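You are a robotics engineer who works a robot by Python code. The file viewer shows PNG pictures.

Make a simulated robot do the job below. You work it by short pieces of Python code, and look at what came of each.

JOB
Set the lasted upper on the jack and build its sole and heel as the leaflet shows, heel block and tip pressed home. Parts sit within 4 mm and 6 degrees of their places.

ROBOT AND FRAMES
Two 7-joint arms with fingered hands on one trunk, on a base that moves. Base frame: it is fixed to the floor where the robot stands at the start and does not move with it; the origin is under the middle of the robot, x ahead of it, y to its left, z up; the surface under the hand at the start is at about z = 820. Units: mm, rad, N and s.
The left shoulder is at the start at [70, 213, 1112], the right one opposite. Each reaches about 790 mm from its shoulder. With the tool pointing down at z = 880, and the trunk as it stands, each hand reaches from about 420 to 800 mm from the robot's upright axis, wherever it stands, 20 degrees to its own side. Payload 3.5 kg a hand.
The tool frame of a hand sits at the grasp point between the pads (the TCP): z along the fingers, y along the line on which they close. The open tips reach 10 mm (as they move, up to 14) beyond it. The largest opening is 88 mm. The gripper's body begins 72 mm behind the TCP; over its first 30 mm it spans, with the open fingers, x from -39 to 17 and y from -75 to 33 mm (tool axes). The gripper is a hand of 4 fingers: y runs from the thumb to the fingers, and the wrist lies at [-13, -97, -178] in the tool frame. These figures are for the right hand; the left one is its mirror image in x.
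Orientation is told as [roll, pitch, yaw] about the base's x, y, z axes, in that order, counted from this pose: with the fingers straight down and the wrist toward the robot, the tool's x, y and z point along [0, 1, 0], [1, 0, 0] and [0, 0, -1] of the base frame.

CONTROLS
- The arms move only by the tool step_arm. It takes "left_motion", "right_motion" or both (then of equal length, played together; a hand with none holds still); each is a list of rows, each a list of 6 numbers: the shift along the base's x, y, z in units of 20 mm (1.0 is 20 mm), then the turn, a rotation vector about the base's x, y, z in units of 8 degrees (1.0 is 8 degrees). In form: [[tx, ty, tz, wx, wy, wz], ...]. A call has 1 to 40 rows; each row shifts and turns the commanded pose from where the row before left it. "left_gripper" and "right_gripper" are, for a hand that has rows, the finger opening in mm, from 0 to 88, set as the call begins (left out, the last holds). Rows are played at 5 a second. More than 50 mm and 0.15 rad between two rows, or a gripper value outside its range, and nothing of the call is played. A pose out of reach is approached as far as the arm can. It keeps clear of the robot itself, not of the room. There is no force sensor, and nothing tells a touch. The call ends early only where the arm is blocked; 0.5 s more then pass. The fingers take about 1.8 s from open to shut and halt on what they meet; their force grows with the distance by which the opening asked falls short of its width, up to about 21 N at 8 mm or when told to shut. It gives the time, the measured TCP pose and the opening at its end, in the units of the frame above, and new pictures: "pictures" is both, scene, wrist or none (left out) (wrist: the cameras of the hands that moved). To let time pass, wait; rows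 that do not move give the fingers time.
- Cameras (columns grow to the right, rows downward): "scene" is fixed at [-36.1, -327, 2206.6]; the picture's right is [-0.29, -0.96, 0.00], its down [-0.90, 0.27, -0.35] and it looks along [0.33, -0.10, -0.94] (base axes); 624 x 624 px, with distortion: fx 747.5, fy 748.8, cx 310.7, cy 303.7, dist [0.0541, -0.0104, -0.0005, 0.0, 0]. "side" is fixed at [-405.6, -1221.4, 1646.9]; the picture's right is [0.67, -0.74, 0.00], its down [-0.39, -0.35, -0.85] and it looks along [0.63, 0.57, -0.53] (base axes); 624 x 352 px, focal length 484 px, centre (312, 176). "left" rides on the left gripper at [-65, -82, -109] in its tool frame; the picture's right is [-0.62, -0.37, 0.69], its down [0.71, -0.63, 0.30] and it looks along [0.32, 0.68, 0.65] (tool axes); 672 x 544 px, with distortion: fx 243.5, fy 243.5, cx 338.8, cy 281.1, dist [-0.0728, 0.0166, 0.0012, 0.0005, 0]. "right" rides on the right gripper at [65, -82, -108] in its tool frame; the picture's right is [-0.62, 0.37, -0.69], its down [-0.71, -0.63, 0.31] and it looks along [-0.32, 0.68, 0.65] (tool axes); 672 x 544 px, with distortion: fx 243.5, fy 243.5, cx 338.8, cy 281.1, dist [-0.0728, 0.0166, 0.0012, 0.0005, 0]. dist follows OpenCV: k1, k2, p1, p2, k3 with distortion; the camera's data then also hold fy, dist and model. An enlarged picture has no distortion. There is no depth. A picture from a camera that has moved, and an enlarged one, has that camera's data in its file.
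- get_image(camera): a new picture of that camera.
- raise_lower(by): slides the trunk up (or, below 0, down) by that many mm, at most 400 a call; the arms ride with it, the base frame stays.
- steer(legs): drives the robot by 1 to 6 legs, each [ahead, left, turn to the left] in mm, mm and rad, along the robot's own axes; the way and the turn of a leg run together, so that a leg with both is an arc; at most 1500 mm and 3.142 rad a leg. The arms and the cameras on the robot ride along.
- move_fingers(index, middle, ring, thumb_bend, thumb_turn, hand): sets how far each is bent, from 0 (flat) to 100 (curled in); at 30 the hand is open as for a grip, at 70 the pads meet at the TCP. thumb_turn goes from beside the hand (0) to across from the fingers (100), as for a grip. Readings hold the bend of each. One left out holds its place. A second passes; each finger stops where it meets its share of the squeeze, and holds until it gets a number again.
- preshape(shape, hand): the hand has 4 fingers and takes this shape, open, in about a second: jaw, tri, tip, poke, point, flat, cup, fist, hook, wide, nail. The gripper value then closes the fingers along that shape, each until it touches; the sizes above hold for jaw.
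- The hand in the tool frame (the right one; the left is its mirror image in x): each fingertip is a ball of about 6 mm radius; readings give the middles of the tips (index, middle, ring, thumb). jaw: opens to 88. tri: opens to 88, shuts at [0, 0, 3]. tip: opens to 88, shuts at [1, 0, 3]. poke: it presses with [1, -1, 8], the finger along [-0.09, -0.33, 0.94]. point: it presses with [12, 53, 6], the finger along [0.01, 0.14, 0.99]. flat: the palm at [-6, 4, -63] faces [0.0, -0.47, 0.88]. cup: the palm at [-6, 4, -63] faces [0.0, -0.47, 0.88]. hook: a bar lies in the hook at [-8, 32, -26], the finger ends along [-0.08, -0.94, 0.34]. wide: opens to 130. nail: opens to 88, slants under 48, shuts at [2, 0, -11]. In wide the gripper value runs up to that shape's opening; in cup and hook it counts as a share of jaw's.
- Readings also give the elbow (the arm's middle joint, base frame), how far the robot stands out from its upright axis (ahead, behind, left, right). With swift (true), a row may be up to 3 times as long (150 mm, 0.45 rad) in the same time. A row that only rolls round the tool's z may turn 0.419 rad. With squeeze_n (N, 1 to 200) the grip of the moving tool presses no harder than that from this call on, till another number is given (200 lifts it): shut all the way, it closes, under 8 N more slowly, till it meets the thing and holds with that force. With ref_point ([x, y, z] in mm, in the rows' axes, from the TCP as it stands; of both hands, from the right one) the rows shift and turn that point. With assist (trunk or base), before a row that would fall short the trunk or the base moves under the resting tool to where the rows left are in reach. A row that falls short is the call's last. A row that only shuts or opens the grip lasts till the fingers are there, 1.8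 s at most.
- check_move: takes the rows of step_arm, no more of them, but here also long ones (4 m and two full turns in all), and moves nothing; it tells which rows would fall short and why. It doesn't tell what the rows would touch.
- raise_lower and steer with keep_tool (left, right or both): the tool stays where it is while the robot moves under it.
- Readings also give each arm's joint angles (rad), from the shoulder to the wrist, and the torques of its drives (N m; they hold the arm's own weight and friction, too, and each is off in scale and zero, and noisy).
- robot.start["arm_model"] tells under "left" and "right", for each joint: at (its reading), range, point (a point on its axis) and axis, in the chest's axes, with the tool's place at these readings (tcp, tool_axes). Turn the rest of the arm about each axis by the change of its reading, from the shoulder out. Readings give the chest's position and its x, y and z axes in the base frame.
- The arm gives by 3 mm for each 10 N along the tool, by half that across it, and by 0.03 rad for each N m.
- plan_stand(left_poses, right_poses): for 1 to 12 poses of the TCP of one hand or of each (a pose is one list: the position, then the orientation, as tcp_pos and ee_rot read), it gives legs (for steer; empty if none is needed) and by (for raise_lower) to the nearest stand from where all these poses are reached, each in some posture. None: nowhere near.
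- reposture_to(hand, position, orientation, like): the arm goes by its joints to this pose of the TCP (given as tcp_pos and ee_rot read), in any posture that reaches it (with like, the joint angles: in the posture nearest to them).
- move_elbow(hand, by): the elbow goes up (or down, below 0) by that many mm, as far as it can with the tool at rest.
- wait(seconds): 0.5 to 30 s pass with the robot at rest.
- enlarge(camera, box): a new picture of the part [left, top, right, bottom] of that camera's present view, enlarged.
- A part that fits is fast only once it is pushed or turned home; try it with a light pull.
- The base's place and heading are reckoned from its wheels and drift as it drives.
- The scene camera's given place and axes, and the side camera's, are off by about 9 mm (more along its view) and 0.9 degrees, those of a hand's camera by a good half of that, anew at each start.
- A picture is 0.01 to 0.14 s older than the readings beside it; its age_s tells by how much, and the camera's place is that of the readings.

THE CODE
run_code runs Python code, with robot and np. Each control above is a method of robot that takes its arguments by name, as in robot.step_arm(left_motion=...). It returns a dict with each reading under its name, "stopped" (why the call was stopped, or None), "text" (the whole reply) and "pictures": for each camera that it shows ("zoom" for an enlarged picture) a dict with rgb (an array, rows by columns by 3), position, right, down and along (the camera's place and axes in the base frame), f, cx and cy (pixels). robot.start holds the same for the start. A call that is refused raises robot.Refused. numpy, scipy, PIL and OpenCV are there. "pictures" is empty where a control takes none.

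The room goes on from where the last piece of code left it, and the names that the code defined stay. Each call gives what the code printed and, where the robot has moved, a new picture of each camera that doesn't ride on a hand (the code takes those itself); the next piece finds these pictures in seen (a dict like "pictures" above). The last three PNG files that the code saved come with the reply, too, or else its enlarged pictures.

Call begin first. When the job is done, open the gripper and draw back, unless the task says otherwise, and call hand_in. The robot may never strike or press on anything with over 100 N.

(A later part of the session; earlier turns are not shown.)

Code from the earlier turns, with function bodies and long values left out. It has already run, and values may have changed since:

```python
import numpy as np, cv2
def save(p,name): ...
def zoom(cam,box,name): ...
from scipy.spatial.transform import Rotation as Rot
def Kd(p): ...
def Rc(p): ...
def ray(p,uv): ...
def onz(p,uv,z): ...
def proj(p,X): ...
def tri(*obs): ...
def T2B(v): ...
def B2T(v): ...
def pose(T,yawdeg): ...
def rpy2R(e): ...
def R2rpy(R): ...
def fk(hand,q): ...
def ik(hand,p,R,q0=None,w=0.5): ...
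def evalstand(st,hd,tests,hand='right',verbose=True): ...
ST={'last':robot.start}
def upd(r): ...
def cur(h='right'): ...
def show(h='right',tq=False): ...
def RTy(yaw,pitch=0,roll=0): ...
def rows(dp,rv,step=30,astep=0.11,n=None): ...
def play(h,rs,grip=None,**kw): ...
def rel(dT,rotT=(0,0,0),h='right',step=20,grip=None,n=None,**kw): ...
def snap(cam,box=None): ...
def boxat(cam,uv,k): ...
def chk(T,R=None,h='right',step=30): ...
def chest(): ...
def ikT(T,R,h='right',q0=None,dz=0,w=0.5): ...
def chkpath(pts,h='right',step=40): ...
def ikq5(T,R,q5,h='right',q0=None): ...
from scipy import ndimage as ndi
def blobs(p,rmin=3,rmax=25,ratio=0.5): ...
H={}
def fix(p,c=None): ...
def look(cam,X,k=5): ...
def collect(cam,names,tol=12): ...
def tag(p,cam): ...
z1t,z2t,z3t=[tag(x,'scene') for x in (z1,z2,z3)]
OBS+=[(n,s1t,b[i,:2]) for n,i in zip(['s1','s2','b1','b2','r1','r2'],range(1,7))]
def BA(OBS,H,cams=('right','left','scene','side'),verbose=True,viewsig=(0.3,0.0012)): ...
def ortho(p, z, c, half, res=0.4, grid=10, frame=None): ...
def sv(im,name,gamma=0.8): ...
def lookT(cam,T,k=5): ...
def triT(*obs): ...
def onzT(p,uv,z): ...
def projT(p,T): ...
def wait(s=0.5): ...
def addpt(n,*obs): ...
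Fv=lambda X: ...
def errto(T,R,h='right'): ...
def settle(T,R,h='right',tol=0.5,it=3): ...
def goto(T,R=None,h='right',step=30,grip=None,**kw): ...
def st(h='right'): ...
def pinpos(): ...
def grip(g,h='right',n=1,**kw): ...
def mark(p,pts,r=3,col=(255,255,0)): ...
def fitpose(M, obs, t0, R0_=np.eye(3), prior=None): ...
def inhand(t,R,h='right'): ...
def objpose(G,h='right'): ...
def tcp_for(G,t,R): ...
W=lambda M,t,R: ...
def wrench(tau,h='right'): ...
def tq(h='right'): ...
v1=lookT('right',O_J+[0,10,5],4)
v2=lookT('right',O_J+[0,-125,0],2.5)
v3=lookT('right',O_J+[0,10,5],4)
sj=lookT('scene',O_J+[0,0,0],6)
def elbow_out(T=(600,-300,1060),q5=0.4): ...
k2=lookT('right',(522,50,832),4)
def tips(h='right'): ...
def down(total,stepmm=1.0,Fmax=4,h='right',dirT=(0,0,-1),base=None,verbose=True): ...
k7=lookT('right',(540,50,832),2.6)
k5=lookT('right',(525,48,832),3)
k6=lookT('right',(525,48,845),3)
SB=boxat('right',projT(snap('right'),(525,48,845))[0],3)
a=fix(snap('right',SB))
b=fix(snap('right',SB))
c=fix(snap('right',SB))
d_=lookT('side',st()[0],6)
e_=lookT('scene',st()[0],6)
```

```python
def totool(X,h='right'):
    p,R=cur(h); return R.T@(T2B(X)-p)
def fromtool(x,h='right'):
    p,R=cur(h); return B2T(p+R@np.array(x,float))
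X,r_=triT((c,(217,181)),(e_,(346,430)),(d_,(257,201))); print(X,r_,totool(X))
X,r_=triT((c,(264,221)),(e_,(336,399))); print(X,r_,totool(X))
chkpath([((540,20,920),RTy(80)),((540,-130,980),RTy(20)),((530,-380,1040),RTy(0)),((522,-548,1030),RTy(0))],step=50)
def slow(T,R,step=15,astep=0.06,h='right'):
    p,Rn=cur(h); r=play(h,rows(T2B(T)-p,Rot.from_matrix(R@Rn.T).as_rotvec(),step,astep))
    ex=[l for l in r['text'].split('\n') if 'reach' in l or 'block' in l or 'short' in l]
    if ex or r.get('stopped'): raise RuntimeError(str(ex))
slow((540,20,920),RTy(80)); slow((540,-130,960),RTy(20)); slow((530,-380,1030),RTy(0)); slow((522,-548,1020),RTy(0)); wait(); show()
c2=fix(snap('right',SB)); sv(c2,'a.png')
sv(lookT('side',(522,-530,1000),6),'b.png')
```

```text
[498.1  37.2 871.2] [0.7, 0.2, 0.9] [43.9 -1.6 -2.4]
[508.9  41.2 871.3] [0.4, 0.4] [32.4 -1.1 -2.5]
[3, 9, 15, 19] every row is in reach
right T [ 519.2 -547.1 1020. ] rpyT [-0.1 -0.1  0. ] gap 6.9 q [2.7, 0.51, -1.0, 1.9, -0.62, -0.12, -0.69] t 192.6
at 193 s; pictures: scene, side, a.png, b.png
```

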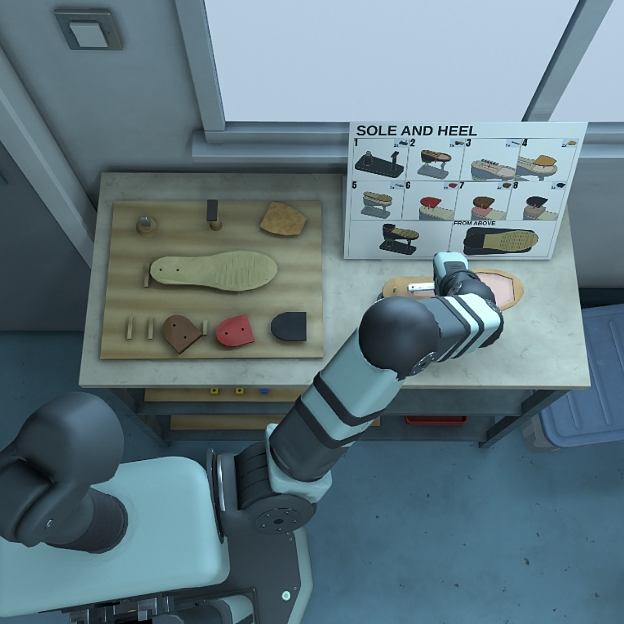

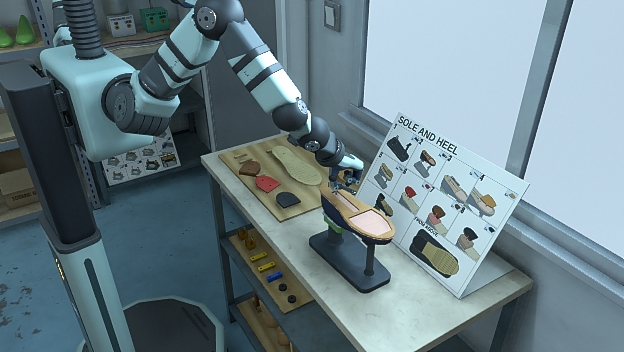

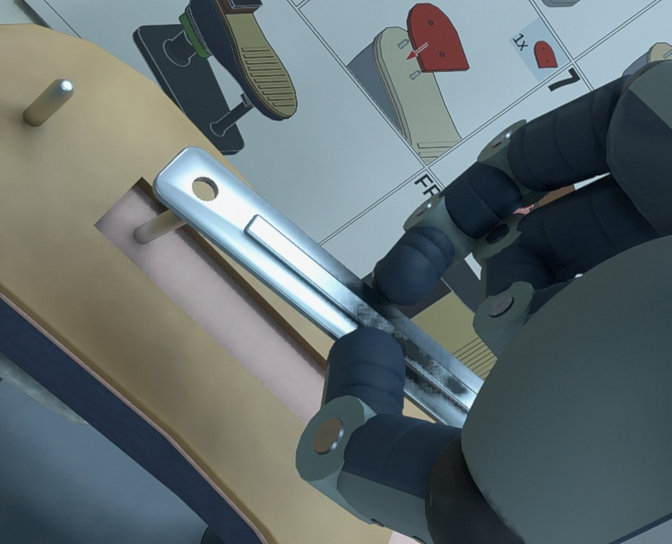

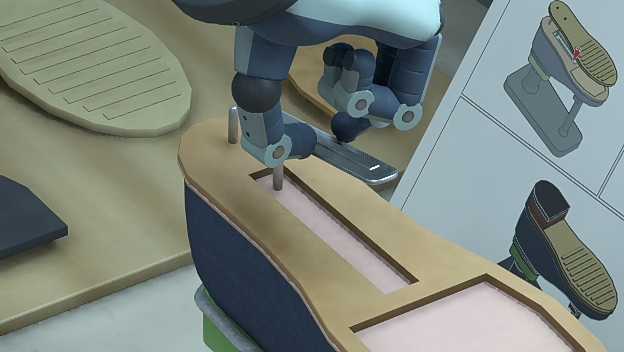

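```python
e2=lookT('scene',(522,-530,1010),6); d2=lookT('side',(522,-545,1010),6)
def crop(p,c,half,k=3):
    im=p['rgb'] if isinstance(p,dict) else p
    x0,y0=int(c[0]-half),int(c[1]-half)
    M=np.array([[k,0,-k*x0+(k-1)/2],[0,k,-k*y0+(k-1)/2]],float)
    o=cv2.warpAffine(im,M,(2*half*k,2*half*k),flags=cv2.INTER_CUBIC)
    stp=20 if half>40 else 10
    for g in range(int(np.ceil(x0/stp))*stp,x0+2*half,stp):
        j=int((g-x0)*k+(k-1)/2); cv2.line(o,(j,0),(j,6),(255,255,0),1); cv2.putText(o,str(g),(j-10,17),0,.35,(255,255,0),1,cv2.LINE_AA)
    for g in range(int(np.ceil(y0/stp))*stp,y0+2*half,stp):
        j=int((g-y0)*k+(k-1)/2); cv2.line(o,(0,j),(6,j),(255,255,0),1); cv2.putText(o,str(g),(8,j+4),0,.35,(255,255,0),1,cv2.LINE_AA)
    return o
sv(e2,'a.png'); sv(crop(d2,(320,160),110,3),'b.png')
```

```text
at 193 s; pictures: a.png, b.png
```

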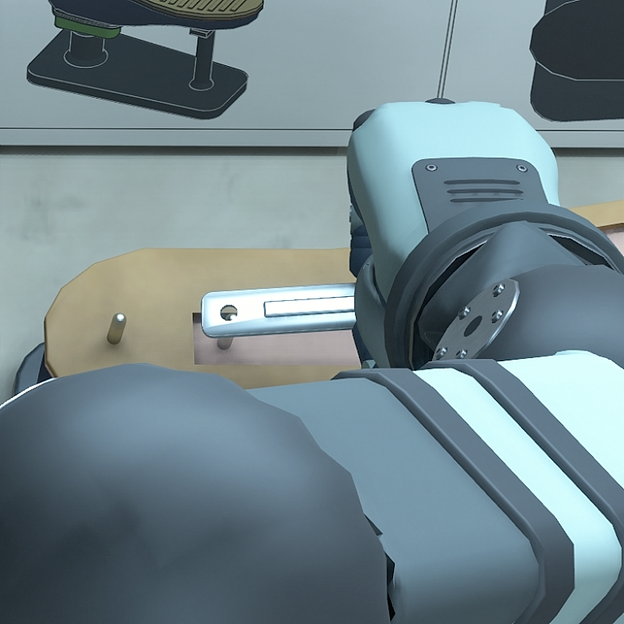

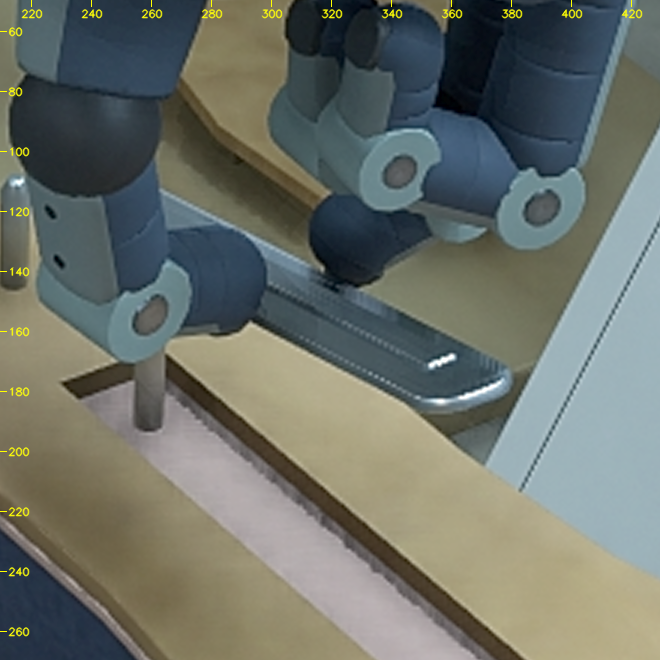

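```python
def crops(lst,half=20,k=6,cols=5):
    ims=[crop(p,uv,half,k) for p,uv in lst]
    for im,(p,uv) in zip(ims,lst):
        x0,y0=int(uv[0]-half),int(uv[1]-half); c=((uv[0]-x0)*k+(k-1)/2,(uv[1]-y0)*k+(k-1)/2)
        cv2.drawMarker(im,(int(round(c[0])),int(round(c[1]))),(255,0,0),cv2.MARKER_CROSS,9,1)
    while len(ims)%cols: ims.append(np.zeros_like(ims[0]))
    return np.vstack([np.hstack(ims[i:i+cols]) for i in range(0,len(ims),cols)])
L={'p1':[(v1,(276,165)),(v3,(174,61)),(sj,(209,287.5)),(c2,(66,86)),(d2,(214.5,109))],
   'p2':[(v1,(418,300)),(v3,(389,271)),(sj,(322.5,287.5))],
   'hf':[(v1,(369,260)),(sj,(283,284)),(c2,(140,177))],
   'hn':[(v1,(312,317)),(v3,(277,302)),(sj,(284,335)),(c2,(93,225)),(d2,(229.5,177))],
   'tf':[(v2,(276,169)),(sj,(603,284))],'tn':[(v2,(235,198)),(sj,(605,335))]}
sv(crops([x for v in L.values() for x in v]),'a.png')
```

```text
at 193 s; pictures: a.png
```

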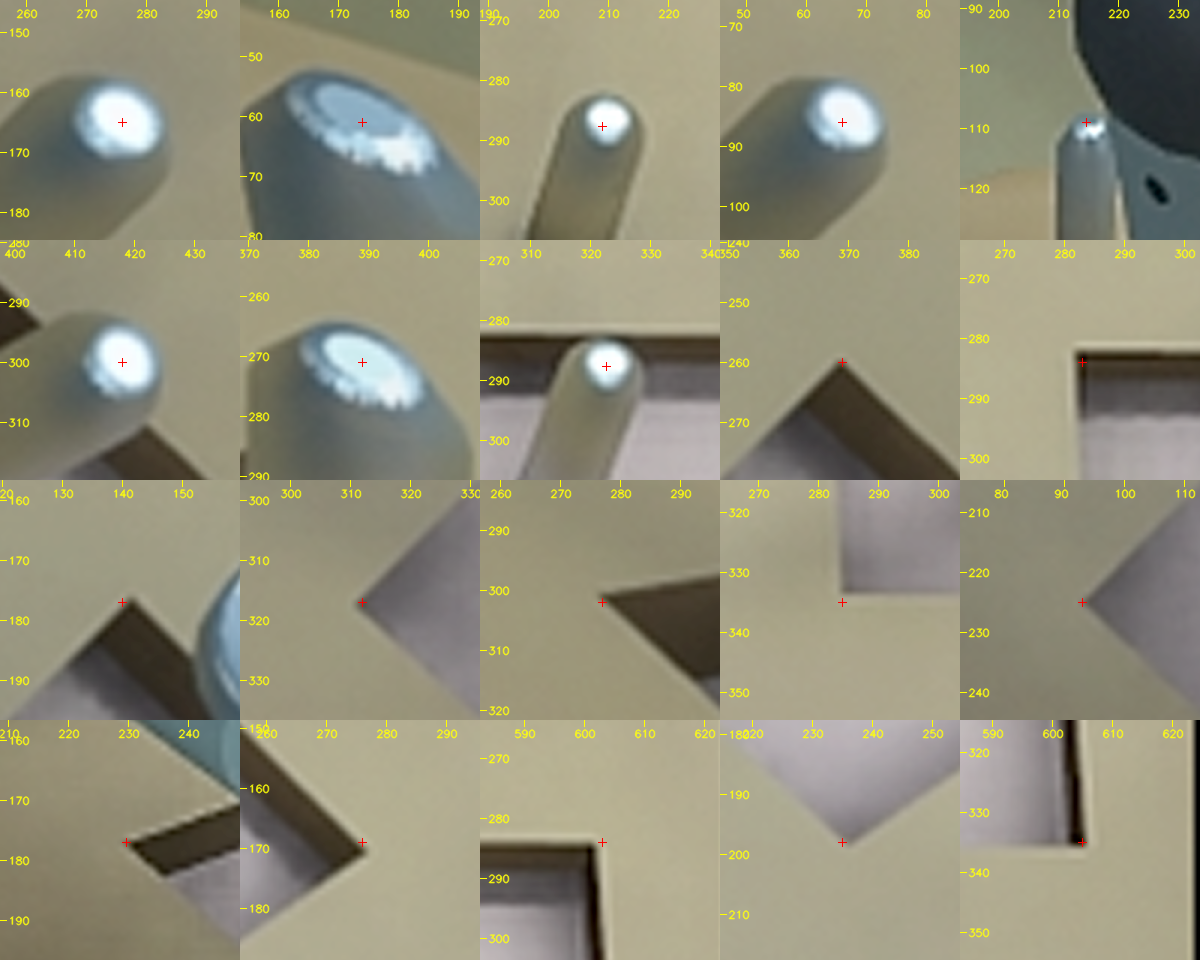

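```python
L={'Kp1':[(v1,(276,164.5)),(v3,(173.5,59.5)),(sj,(209.7,286.2)),(c2,(66.3,85.2)),(d2,(214.8,109))],
   'Kp2':[(v1,(418.2,299.5)),(v3,(388.7,270.5)),(sj,(322.5,286.7))],
   'Khf':[(v1,(369,259.7)),(sj,(281.8,282)),(c2,(141.3,176))],
   'Khn':[(v1,(311,317)),(v3,(276,300.7)),(sj,(283.7,333.5)),(c2,(93,225)),(d2,(229.5,177))],
   'Ktf':[(v2,(276.7,170.5)),(sj,(601.7,284.2))],'Ktn':[(v2,(235,198.7)),(sj,(605.6,335.7))]}
for n,o in L.items(): addpt(n,*o)
import io,contextlib
def qBA(pref='K'):
    buf=io.StringIO()
    with contextlib.redirect_stdout(buf): BA(OBS,H,viewsig=(0.5,0.001))
    print('\n'.join(l for l in buf.getvalue().split('\n') if l.startswith((pref,'right','left','scene','side','view','Jtop'))))
qBA()
def relocal(p,obs,prior=0.15):
    # shift a picture's camera so known points fall on their pixels; returns a corrected picture
    f=fix(p); A=np.eye(3)*prior**2; b=np.zeros(3)
    for n,uv in obs:
        o,v=ray(f,uv); M=np.eye(3)-np.outer(v,v); X=H[n] if isinstance(n,str) else T2B(n); A+=M; b+=M@(X-o)
    d=np.linalg.solve(A,b); q=dict(p); q['raw']=dict(p['raw']); q['raw']['position']=p['raw']['position']+d
    q['shift']=B2T(d); print('relocal',p['cam'],B2T(d)); return fix(q)
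c2r=relocal(c2,[('Kp1',(66.3,85.2)),('Khf',(141.3,176)),('Khn',(93,225))])
MS={'hole':np.zeros(3),'rib0':np.array([0,-11.3,0.7]),'rib1':np.array([0,-76,0.7])}
print(triT((c2r,(205,188)),(e2,(228.5,312.5))),triT((c2r,(250.5,222.5)),(e2,(265,309))))
t,R=fitpose(MS,[('hole',c2r,(205,188)),('rib0',c2r,(250.5,222.5)),('hole',e2,(228.5,312.5)),('rib0',e2,(265,309)),('rib1',d2,(356.5,170))],np.array([520,-504,1020.]),prior=[0,0,0,0,.3,0])
print(totool(t-c2r['shift']),totool(t+R@[0,-41,-1.5]-c2r['shift']))
sv(crops([(c2,(205,188)),(c2,(250.5,222.5)),(e2,(228.5,312.5)),(e2,(265,309)),(d2,(356.5,170))]),'a.png')
```

```text
Kp1 [ 522.3 -475.1 1002.2] [1.5, 0.6, 0.7, 0.3, 0.1]
Kp2 [ 522.  -508.2 1002. ] [1.4, 0.6, 0.8]
Khf [ 532.  -499.1  981.3] [1.1, 0.3, 0.8]
Khn [ 514.  -498.5  985.2] [1.4, 0.4, 0.7, 0.3, 0.2]
Ktf [ 530.9 -593.4  982.8] [0.2, 0.2]
Ktn [ 514.5 -593.3  982.6] [0.0, 0.0]
right [ 1.  -1.5  4.7] [-0.12, 0.23, -0.08] sd [1.2 0.7 1.1] [0.12, 0.14, 0.08] rms 0.07
left [0. 0. 0.] [-0.0, 0.0, 0.0] sd [4. 4. 4.] [0.46, 0.46, 0.46] rms None
scene [ -1.2   3.2 -16.3] [-0.28, 0.25, 0.22] sd [4.6 4.7 2. ] [0.19, 0.18, 0.06] rms 0.17
side [ 2.6 -2.3 -5.2] [-0.67, 0.59, 0.63] sd [2.4 3.  2.5] [0.12, 0.1, 0.16] rms 0.24
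Jtop [ 522.2 -507.9  915.1] sd [0.6 0.6 1.6] maxres 0.87
Khf [ 530.4 -498.5  985. ] sd [1.2 0.8 2.6] maxres 0.03
Khn [ 514.  -498.3  985. ] sd [0.6 0.5 1.6] maxres 0.14
Kp1 [ 522.4 -474.9 1002.1] sd [0.7 0.5 1.6] maxres 0.14
Kp2 [ 522.2 -507.9 1001.7] sd [0.7 0.6 1.6] maxres 0.15
Ktf [ 530.5 -593.5  982.8] sd [0.9 0.7 2.1] maxres 0.21
Ktn [ 513.9 -593.3  982.7] sd [0.9 0.7 2.2] maxres 0.09
view rms 0.38 0.0003
relocal right [ 0.  -0.2 -0.1]
(array([ 517.6, -504.3, 1017.5]), [0.1, 0.1]) (array([ 517.7, -514.5, 1019.9]), [0.1, 0.1])
pose [ 519.5 -504.5 1014.6] rpy [-14.04, -0.29, -2.32] res [0.34, 0.32, 0.81, 0.75, 0.06]
[42.7  0.3  5.2] [ 2.6 -1.4 -3.2]
at 193 s; pictures: a.png
```

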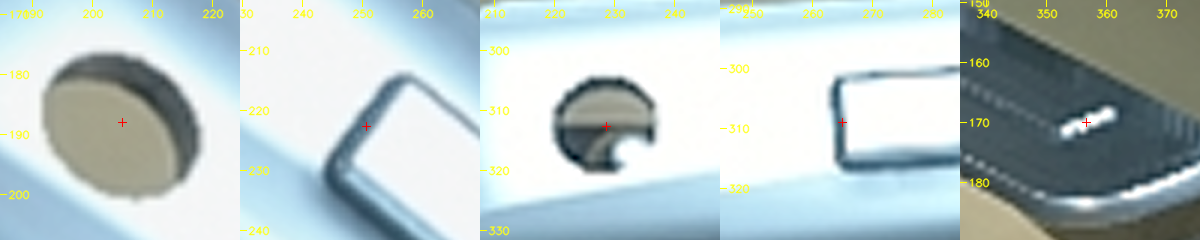

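```python
rel((3.9,-3.5,-10),(0,0,1.0),step=3); wait(); show()
c3=fix(snap('right',SB)); e3=lookT('scene',(522,-530,1010),6); d3=lookT('side',(522,-545,1010),6)
P2=B2T(H['Kp2']); KP=np.array([B2T(H[n]) for n in ('Kp1','Kp2','Khf','Khn','Ktf','Ktn')])
sv(mark(c3,KP,2),'a.png'); sv(np.hstack([crop(mark(e3,KP,1),(240,310),130,2),crop(mark(d3,KP,1),(320,180),130,2)]),'b.png')
```

```text
right T [ 523.1 -547.9 1008.2] rpyT [-0.1  0.1  1.1] gap 6.9 q [2.68, 0.54, -0.98, 1.86, -0.62, -0.12, -0.7] t 194.4
at 194 s; pictures: scene, side, a.png, b.png
```

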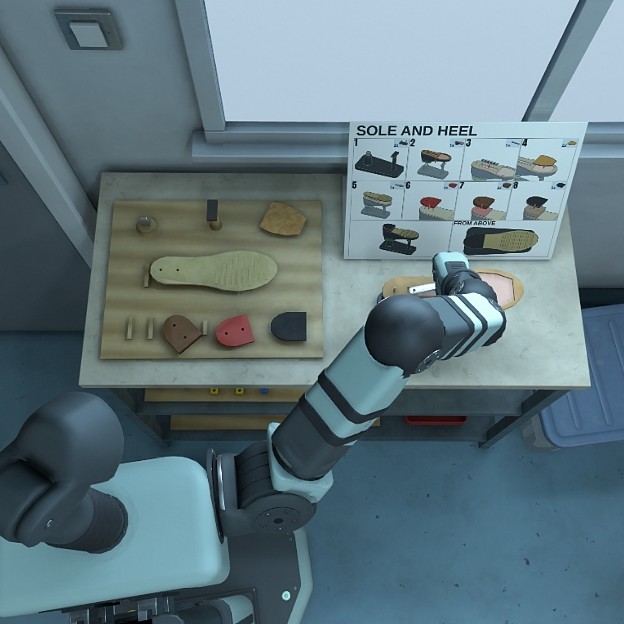

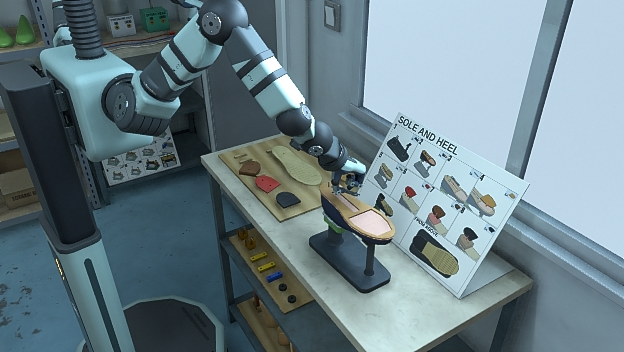

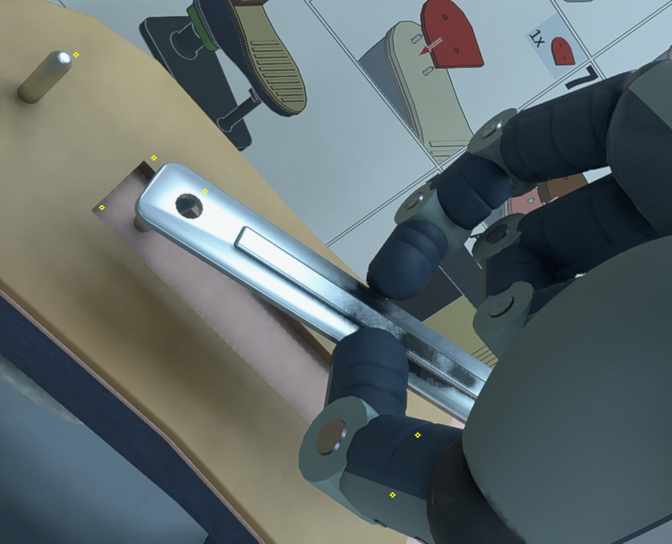

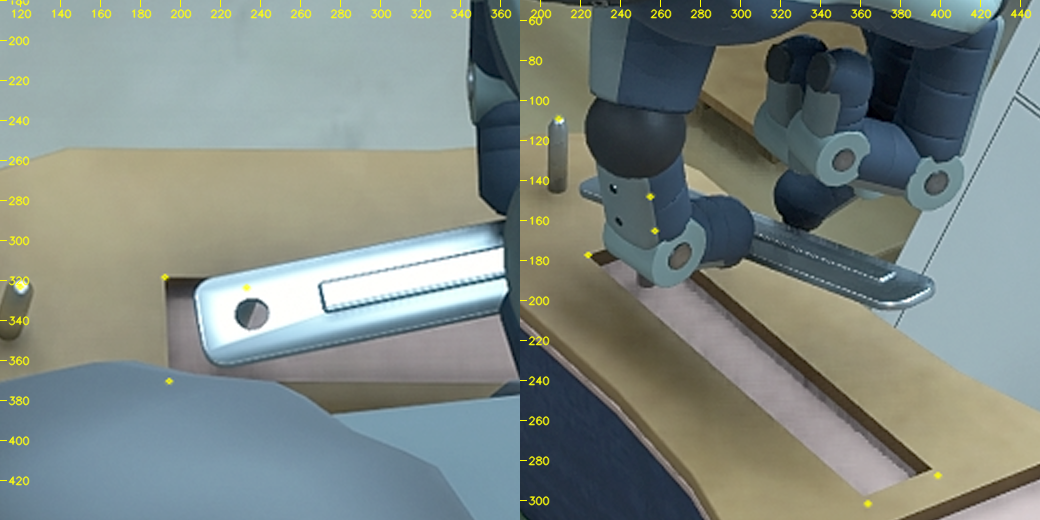

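```python
print(ST['last']['right_fingertips'])
c3r=relocal(c3,[('Kp1',(63.5,57.5)),('Khf',(142,160)),('Khn',(92,211))])
print(triT((c3r,(189,206)),(e3,(235.5,336.5))),triT((c3r,(240.5,236.5)),(e3,(271,328))))
t,R=fitpose(MS,[('hole',c3r,(189,206)),('rib0',c3r,(240.5,236.5)),('hole',e3,(235.5,336.5)),('rib0',e3,(271,328)),('rib1',d3,(373,188))],np.array([520,-504,1005.]),prior=[0,0,0,0,.3,0])
print(totool(t-c3r['shift']),totool(t+R@[0,-41,-1.5]-c3r['shift']))
SO=np.array([[6.7,9,0],[-6.7,9,0],[-6.7,-83,0],[6.7,-83,0],[6.7,9,0]])
def poly(im,p,pts,col=(255,0,0),k=1,org=(0,0)):
    u=(projT(p,pts)-org)*k+(k-1)/2
    cv2.polylines(im,[np.round(u*8).astype(np.int32)],False,col,1,cv2.LINE_AA,3); return im
sv(poly(c3['rgb'].copy(),c3r,W(SO,t,R)),'a.png')
sv(np.hstack([poly(crop(e3,(240,310),130,2),e3,W(SO,t,R),k=2,org=(110,180)),poly(crop(d3,(320,180),130,2),d3,W(SO,t,R),k=2,org=(190,50))]),'b.png')
```

```text
[[4.2, 9.2, -9.8], [-7.2, -1.9, -50.4], [-21.2, -3.5, -54.9], [2.2, -13.1, -10.8]]
relocal right [ 1.4 -0.8  1.3]
(array([ 516. , -507.6, 1007.3]), [0.0, 0.0]) (array([ 517.4, -517.7, 1010.1]), [0.1, 0.1])
pose [ 517.5 -507.8 1004.9] rpy [-13.92, 0.73, 5.97] res [0.28, 0.23, 0.56, 0.76, 0.09]
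[41.  -6.3  4.6] [ 1.  -2.7 -3.8]
at 194 s; pictures: a.png, b.png
```

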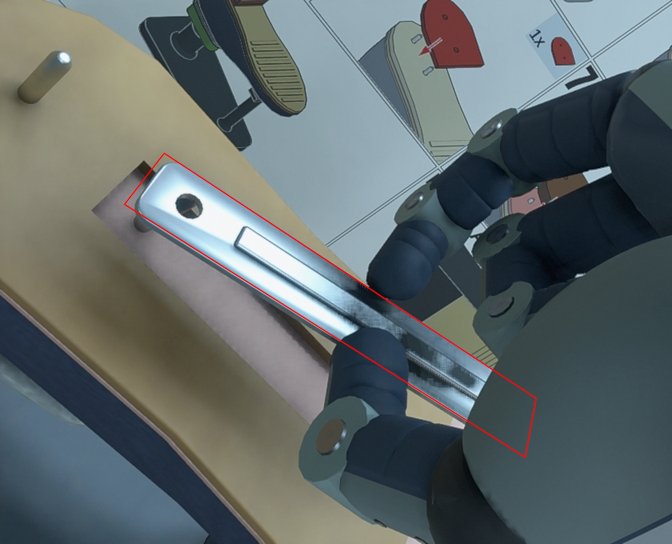

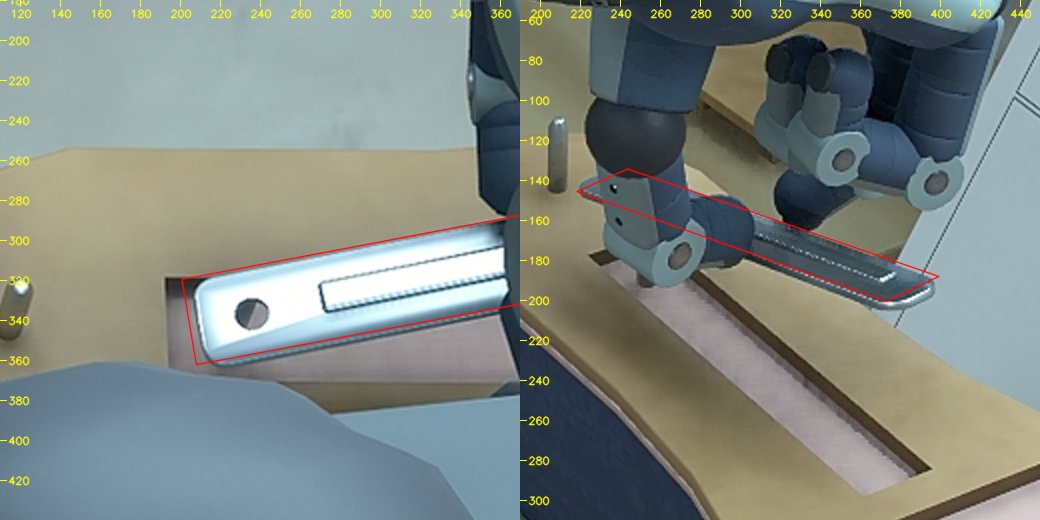

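```python
rel((0,0,4),step=1); wait(); c4=fix(snap('right',SB)); print(ST['last']['right_fingertips'])
rel((-0.3,0,0),(0,0,-6),n=6); wait(); show(); print(ST['last']['right_fingertips'])
c5=fix(snap('right',SB)); e5=lookT('scene',(522,-530,1010),6); d5=lookT('side',(522,-545,1010),6)
sv(np.hstack([c4['rgb'],c5['rgb']]),'a.png'); sv(np.hstack([crop(mark(e5,KP,1),(240,310),130,2),crop(mark(d5,KP,1),(320,180),130,2)]),'b.png')
```

```text
[[4.2, 9.2, -9.8], [-7.2, -1.9, -50.4], [-21.2, -3.5, -54.9], [3.4, -13.5, -10.6]]
right T [ 524.4 -549.1 1013.6] rpyT [ 0.3  0.4 -4.8] gap 7.2 q [2.68, 0.5, -0.97, 1.9, -0.57, -0.07, -0.6] t 197.9 
[[4.2, 9.2, -9.8], [-7.2, -1.9, -50.4], [-21.2, -3.5, -54.9], [3.4, -13.5, -10.6]]
at 198 s; pictures: scene, side, a.png, b.png
```

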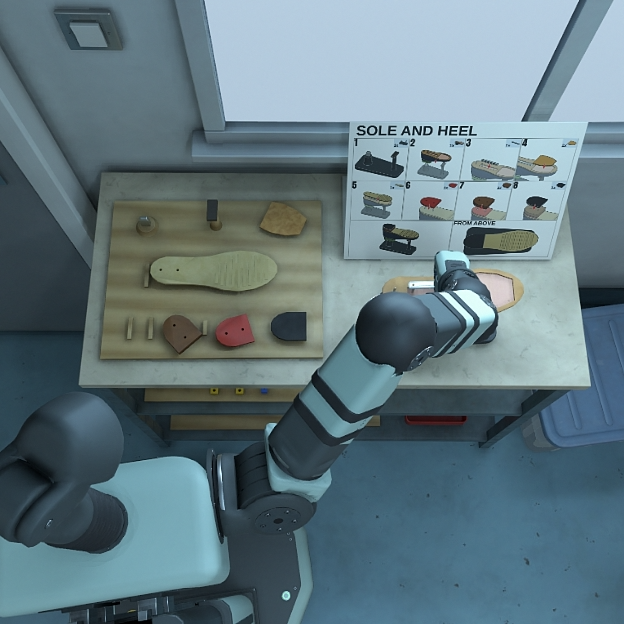

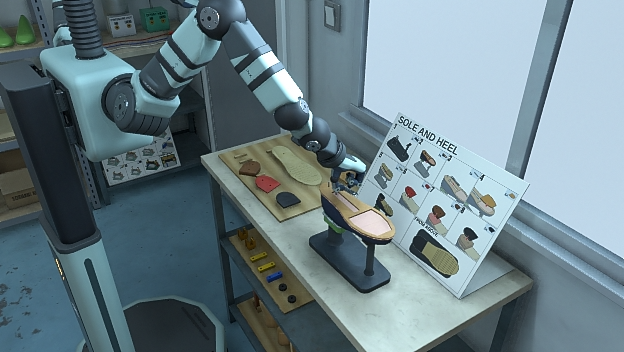

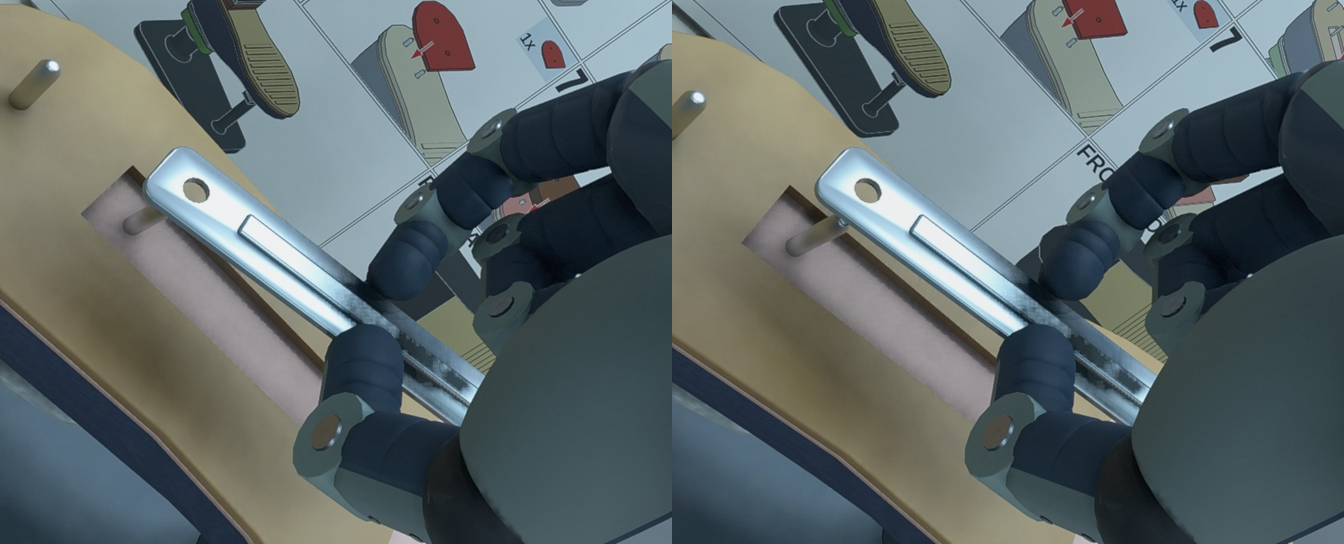

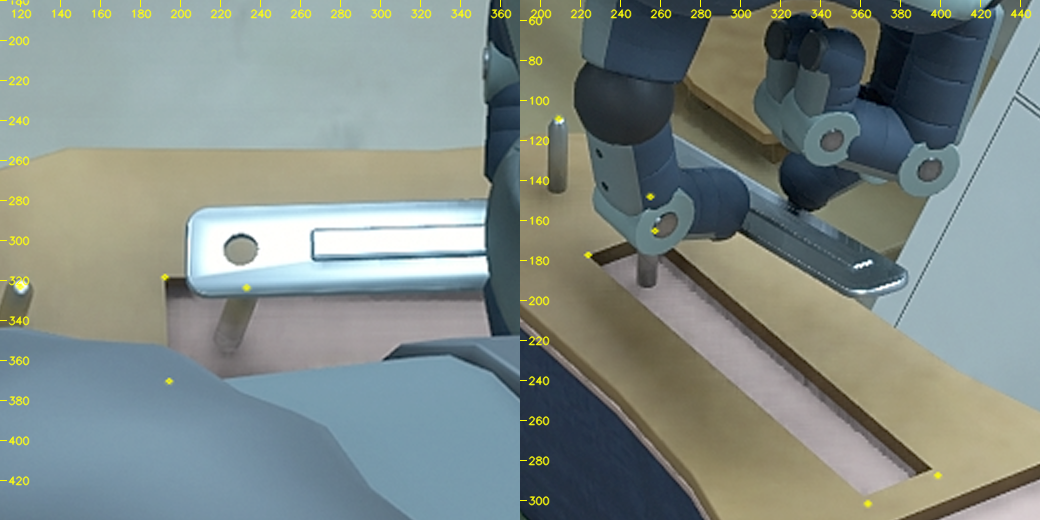

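```python
c5r=relocal(c5,[('Kp1',(26,98)),('Khf',(118,184)),('Khn',(69,243))])
MS={'hole':np.zeros(3),'rib0':np.array([0,-10.8,0.7]),'rib1':np.array([0,-75.5,0.7])}
print(triT((c5r,(195.5,189.5)),(e5,(230,304))),triT((c5r,(243,223)),(e5,(266.5,302))))
t,R=fitpose(MS,[('hole',c5r,(195.5,189.5)),('rib0',c5r,(243,223)),('hole',e5,(230,304)),('rib0',e5,(266.5,302)),('rib1',d5,(361.5,182))],np.array([520,-504,1005.]),prior=[0,0,0,0,.3,0])
print(totool(t-c5r['shift']),totool(t+R@[0,-41,-1.5]-c5r['shift']))
# rib length from the flat views
for p_,a_,b_,h_ in [(k2,(257,177),(489,384),(211,141)),(z1t,(124,351),(85,194),(132.5,377))]:
    hh=onzT(p_,h_,832.6); print(np.linalg.norm(onzT(p_,a_,833.3)-hh),np.linalg.norm(onzT(p_,b_,833.3)-hh))
```

```text
relocal right [-0.6  0.1  0.5]
(array([ 524.5, -505.8, 1011.5]), [0.1, 0.1]) (array([ 524.2, -516. , 1013.8]), [0.2, 0.2])
pose [ 525.4 -505.9 1010.1] rpy [-12.54, -0.37, -3.38] res [0.12, 0.14, 0.45, 0.35, 0.03]
[43.1 -2.   4.2] [ 2.8 -1.1 -3.4]
10.58413236718539 75.68582009354786
10.645786840552585 75.93659959334711
at 198 s; pictures: none, as the robot has not moved
```

```python
def shankviews():
    c=fix(snap('right',SB)); e=lookT('scene',(522,-530,1010),6); d=lookT('side',(522,-545,1010),6)
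    print(ST['last']['right_fingertips']); show()
    sv(c,'a.png'); sv(np.hstack([crop(mark(e,KP[:2],1),(240,310),130,2),crop(mark(d,KP[:2],1),(320,180),130,2)]),'b.png')
    return c,e,d
rel((-0.6,-2.05,0),(0,0,3.2),n=4); rel((0,0,-5),step=1.25); wait()
c6,e6,d6=shankviews()
```

```text
[[4.2, 9.2, -9.8], [-7.2, -1.9, -50.4], [-21.2, -3.5, -54.9], [3.4, -13.5, -10.6]]
right T [ 523.7 -552.  1009. ] rpyT [ 0.3  0.1 -1.8] gap 7.2 q [2.68, 0.53, -0.98, 1.87, -0.6, -0.09, -0.66] t 200.6
at 201 s; pictures: scene, side, a.png, b.png
```

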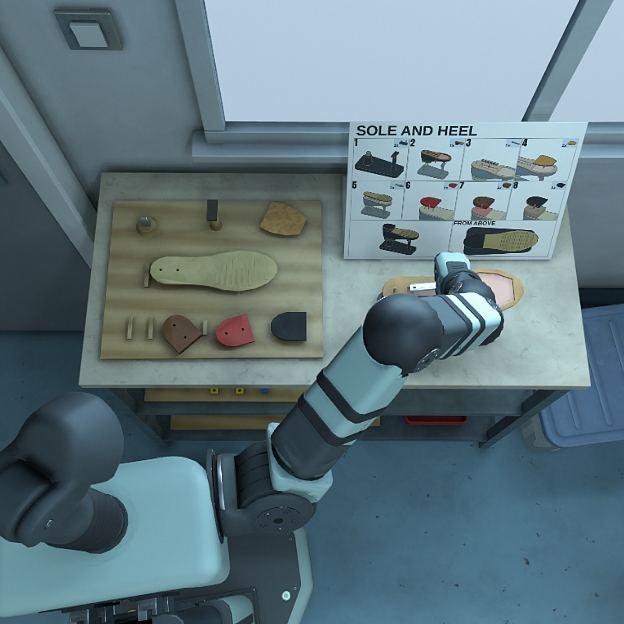

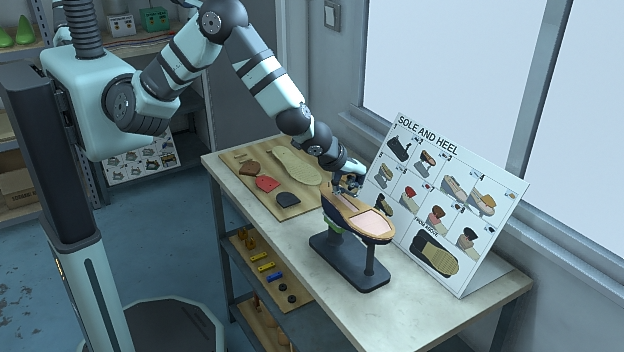

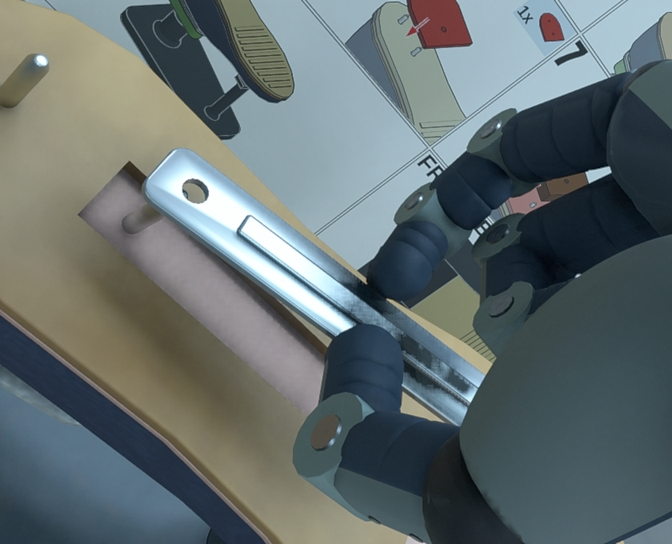

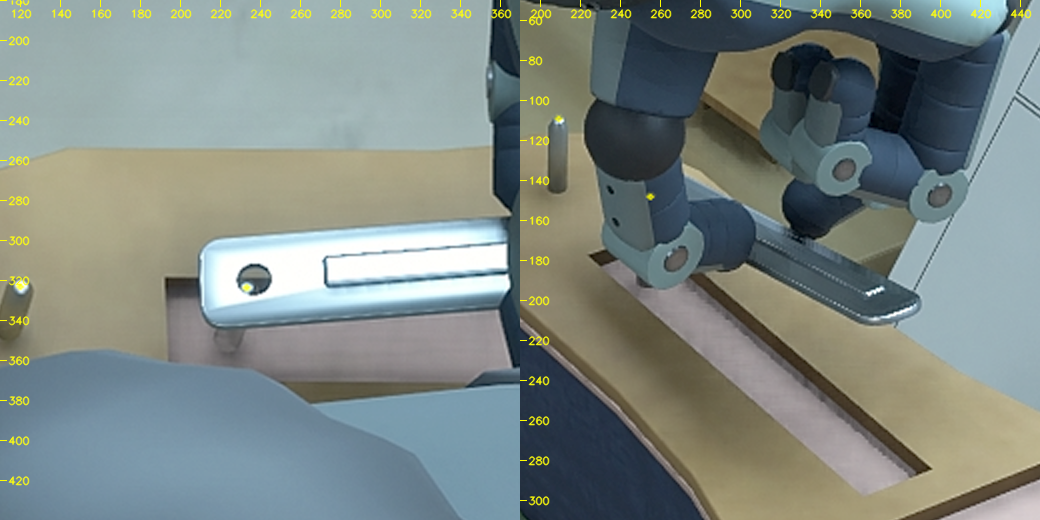

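```python
rel((0,0.7,0)); rel((0,0,-8),step=1); wait()
c7,e7,d7=shankviews()
```

```text
[[3.2, 8.6, -11.2], [-7.2, -1.9, -50.4], [-21.2, -3.5, -54.9], [3.0, -13.4, -10.7]]
right T [ 522.8 -549.  1000.3] rpyT [ 0.3  0.1 -1.8] gap 7.4 q [2.66, 0.55, -0.97, 1.88, -0.6, -0.07, -0.67] t 203.6
at 204 s; pictures: scene, side, a.png, b.png
```

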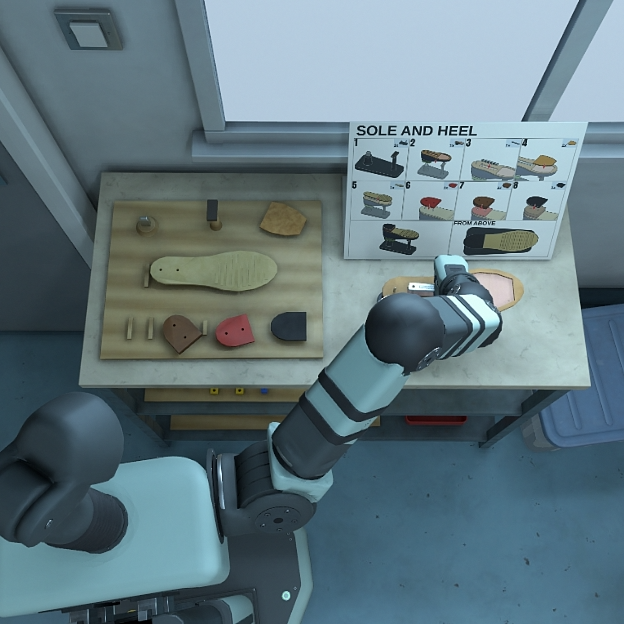

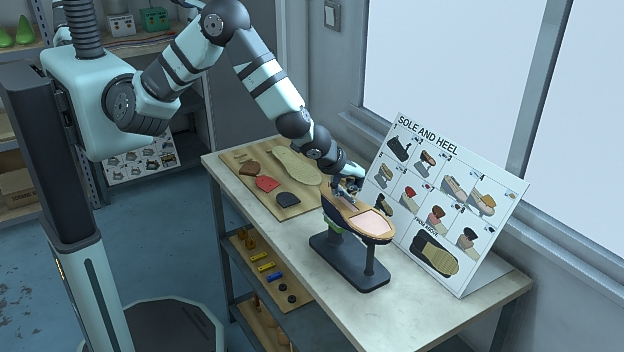

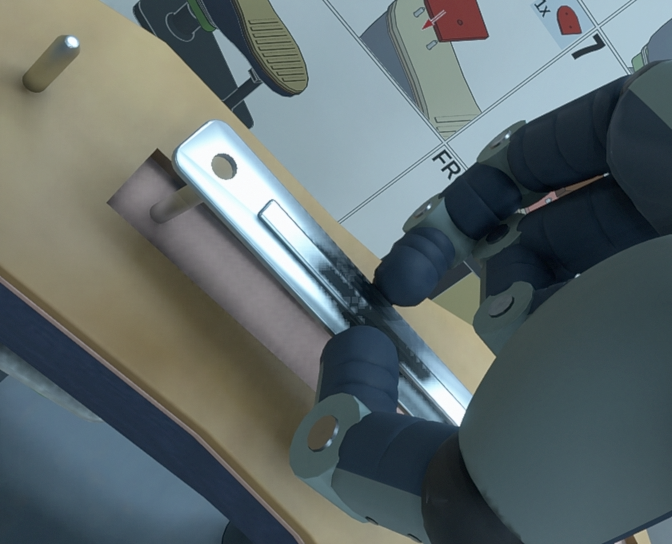

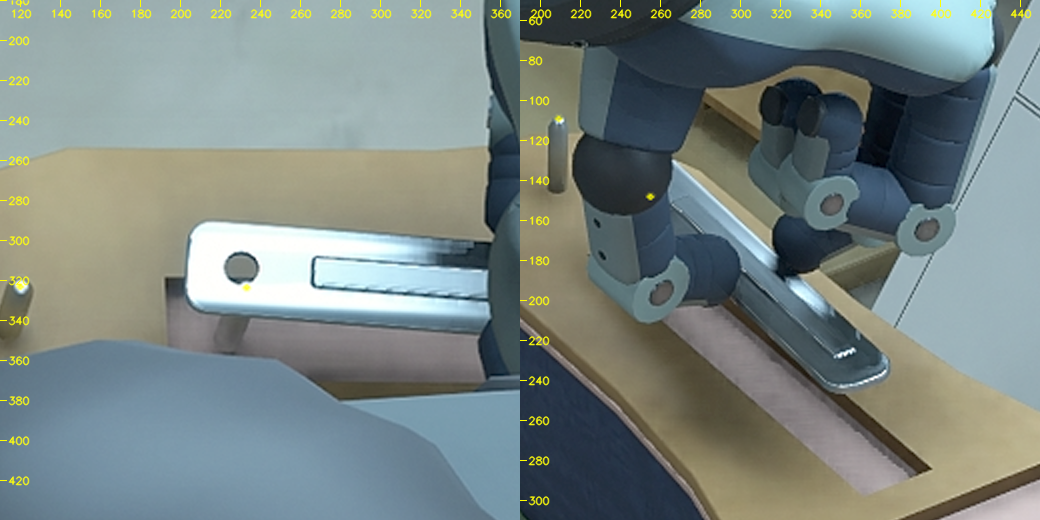

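```python
rel((0.35,-1.2,0.3),(0,0,3.0),n=4); wait()
c8,e8,d8=shankviews()
```

```text
[[2.7, 7.5, -9.7], [-7.2, -1.9, -50.4], [-21.2, -3.5, -54.9], [1.8, -13.0, -11.1]]
right T [ 523.7 -551.7 1000.9] rpyT [ 0.  -0.1  1.2] gap 7.0 q [2.66, 0.56, -0.98, 1.86, -0.63, -0.1, -0.72] t 205.4
at 205 s; pictures: scene, side, a.png, b.png
```

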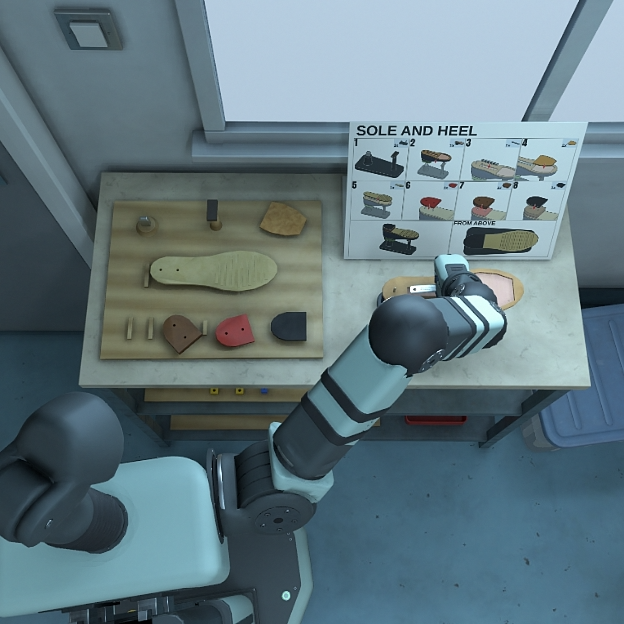

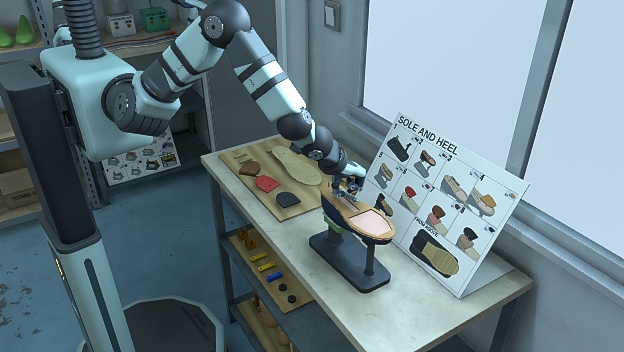

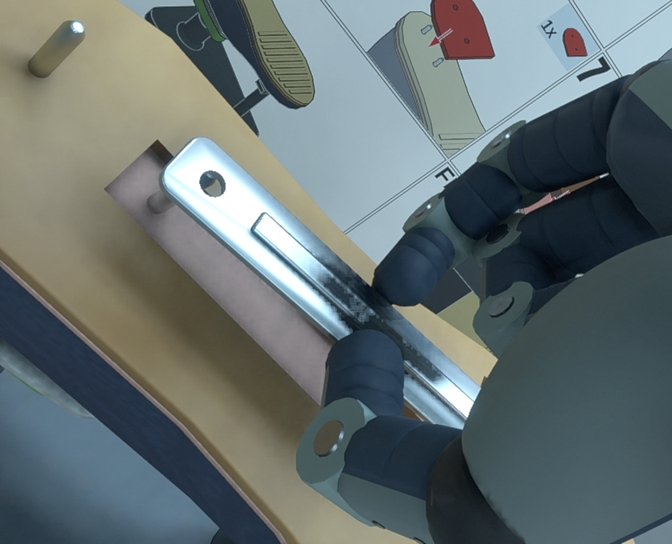

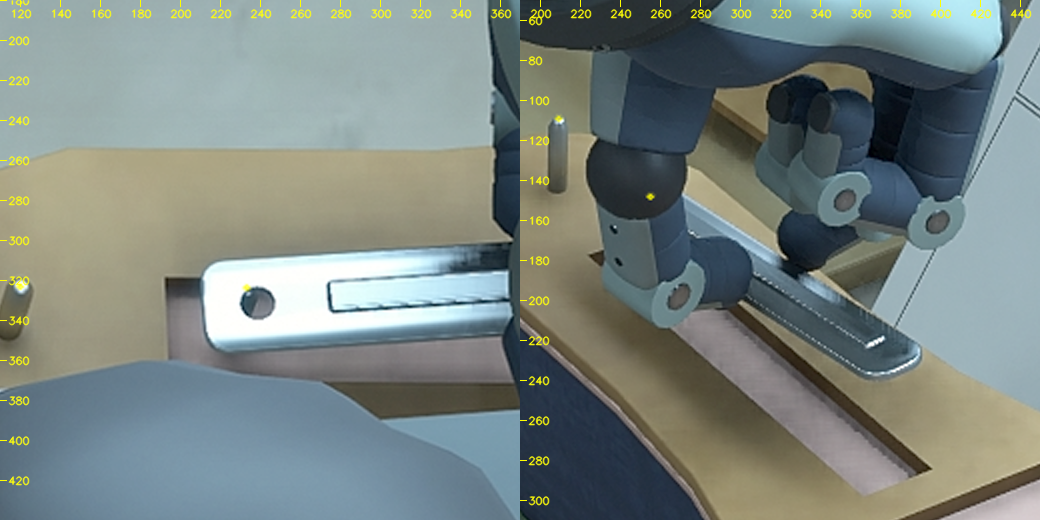

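```python
SEB=boxat('scene',projT(snap('scene'),(522,-530,1010))[0],6)
def findring(p,c,r,search=25,dr=2.0,sign=1):
    g=cv2.GaussianBlur(p['rgb'].astype(np.float32).mean(2),(0,0),0.7)
    an=np.linspace(0,2*np.pi,40,endpoint=False); cs,sn=np.cos(an),np.sin(an)
    def score(cx,cy):
        cx=cx[:,None];cy=cy[:,None]
        o=ndi.map_coordinates(g,[cy+(r+dr)*sn,cx+(r+dr)*cs],order=1); i=ndi.map_coordinates(g,[cy+(r-dr*0.6)*sn,cx+(r-dr*0.6)*cs],order=1)
        return np.clip(sign*(o-i),-30,80).mean(1)
    for s,stp in ((search,1),(1.5,0.25)):
        xs,ys=np.meshgrid(np.arange(-s,s+.01,stp)+c[0],np.arange(-s,s+.01,stp)+c[1]); sc=score(xs.ravel(),ys.ravel()); k=sc.argmax(); c=(xs.ravel()[k],ys.ravel()[k])
    return np.array(c),sc[k]
for e in (e6,e7,e8): print(findring(e,(234,321),8.3))
tgt=np.array([522.2,-507.9])
rel((1.1,1.2,0),(0,0,-2.5),n=2)
for it in range(8):
    e=fix(snap('scene',SEB)); uv,sc=findring(e,(234,321),8.3); X=onzT(e,uv,1004.2); err=tgt-X[:2]
    print(it,uv,round(sc),err,ST['last']['right_fingertips'][0],ST['last']['right_fingertips'][3],ST['last']['clock'])
    if sc<35: break
    if np.linalg.norm(err)<0.7:
        rel((err[0],err[1],-4),n=2); break
    rel((err[0],err[1],0))
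c9,e9,d9=shankviews()
```

```text
(array([235.8, 319.2]), np.float32(77.992714))
(array([229.5, 312.5]), np.float32(80.0))
(array([237.8, 330. ]), np.float32(80.0))
0 [233.8 322.8] 80 [ 0.7 -0.1] [2.7, 7.5, -9.7] [1.8, -13.0, -11.1] 206.0
1 [233.5 321.5] 80 [ 0.4 -0.1] [2.7, 7.5, -9.7] [1.8, -13.0, -11.1] 206.4
[[2.7, 7.5, -9.7], [-7.2, -1.9, -50.4], [-21.2, -3.5, -54.9], [1.8, -13.0, -11.1]]
right T [ 525.9 -549.7  997.7] rpyT [ 0.  0. -1.] gap 7.0 q [2.65, 0.56, -0.96, 1.87, -0.61, -0.07, -0.68] t 207.1
at 207 s; pictures: scene, side, a.png, b.png
```

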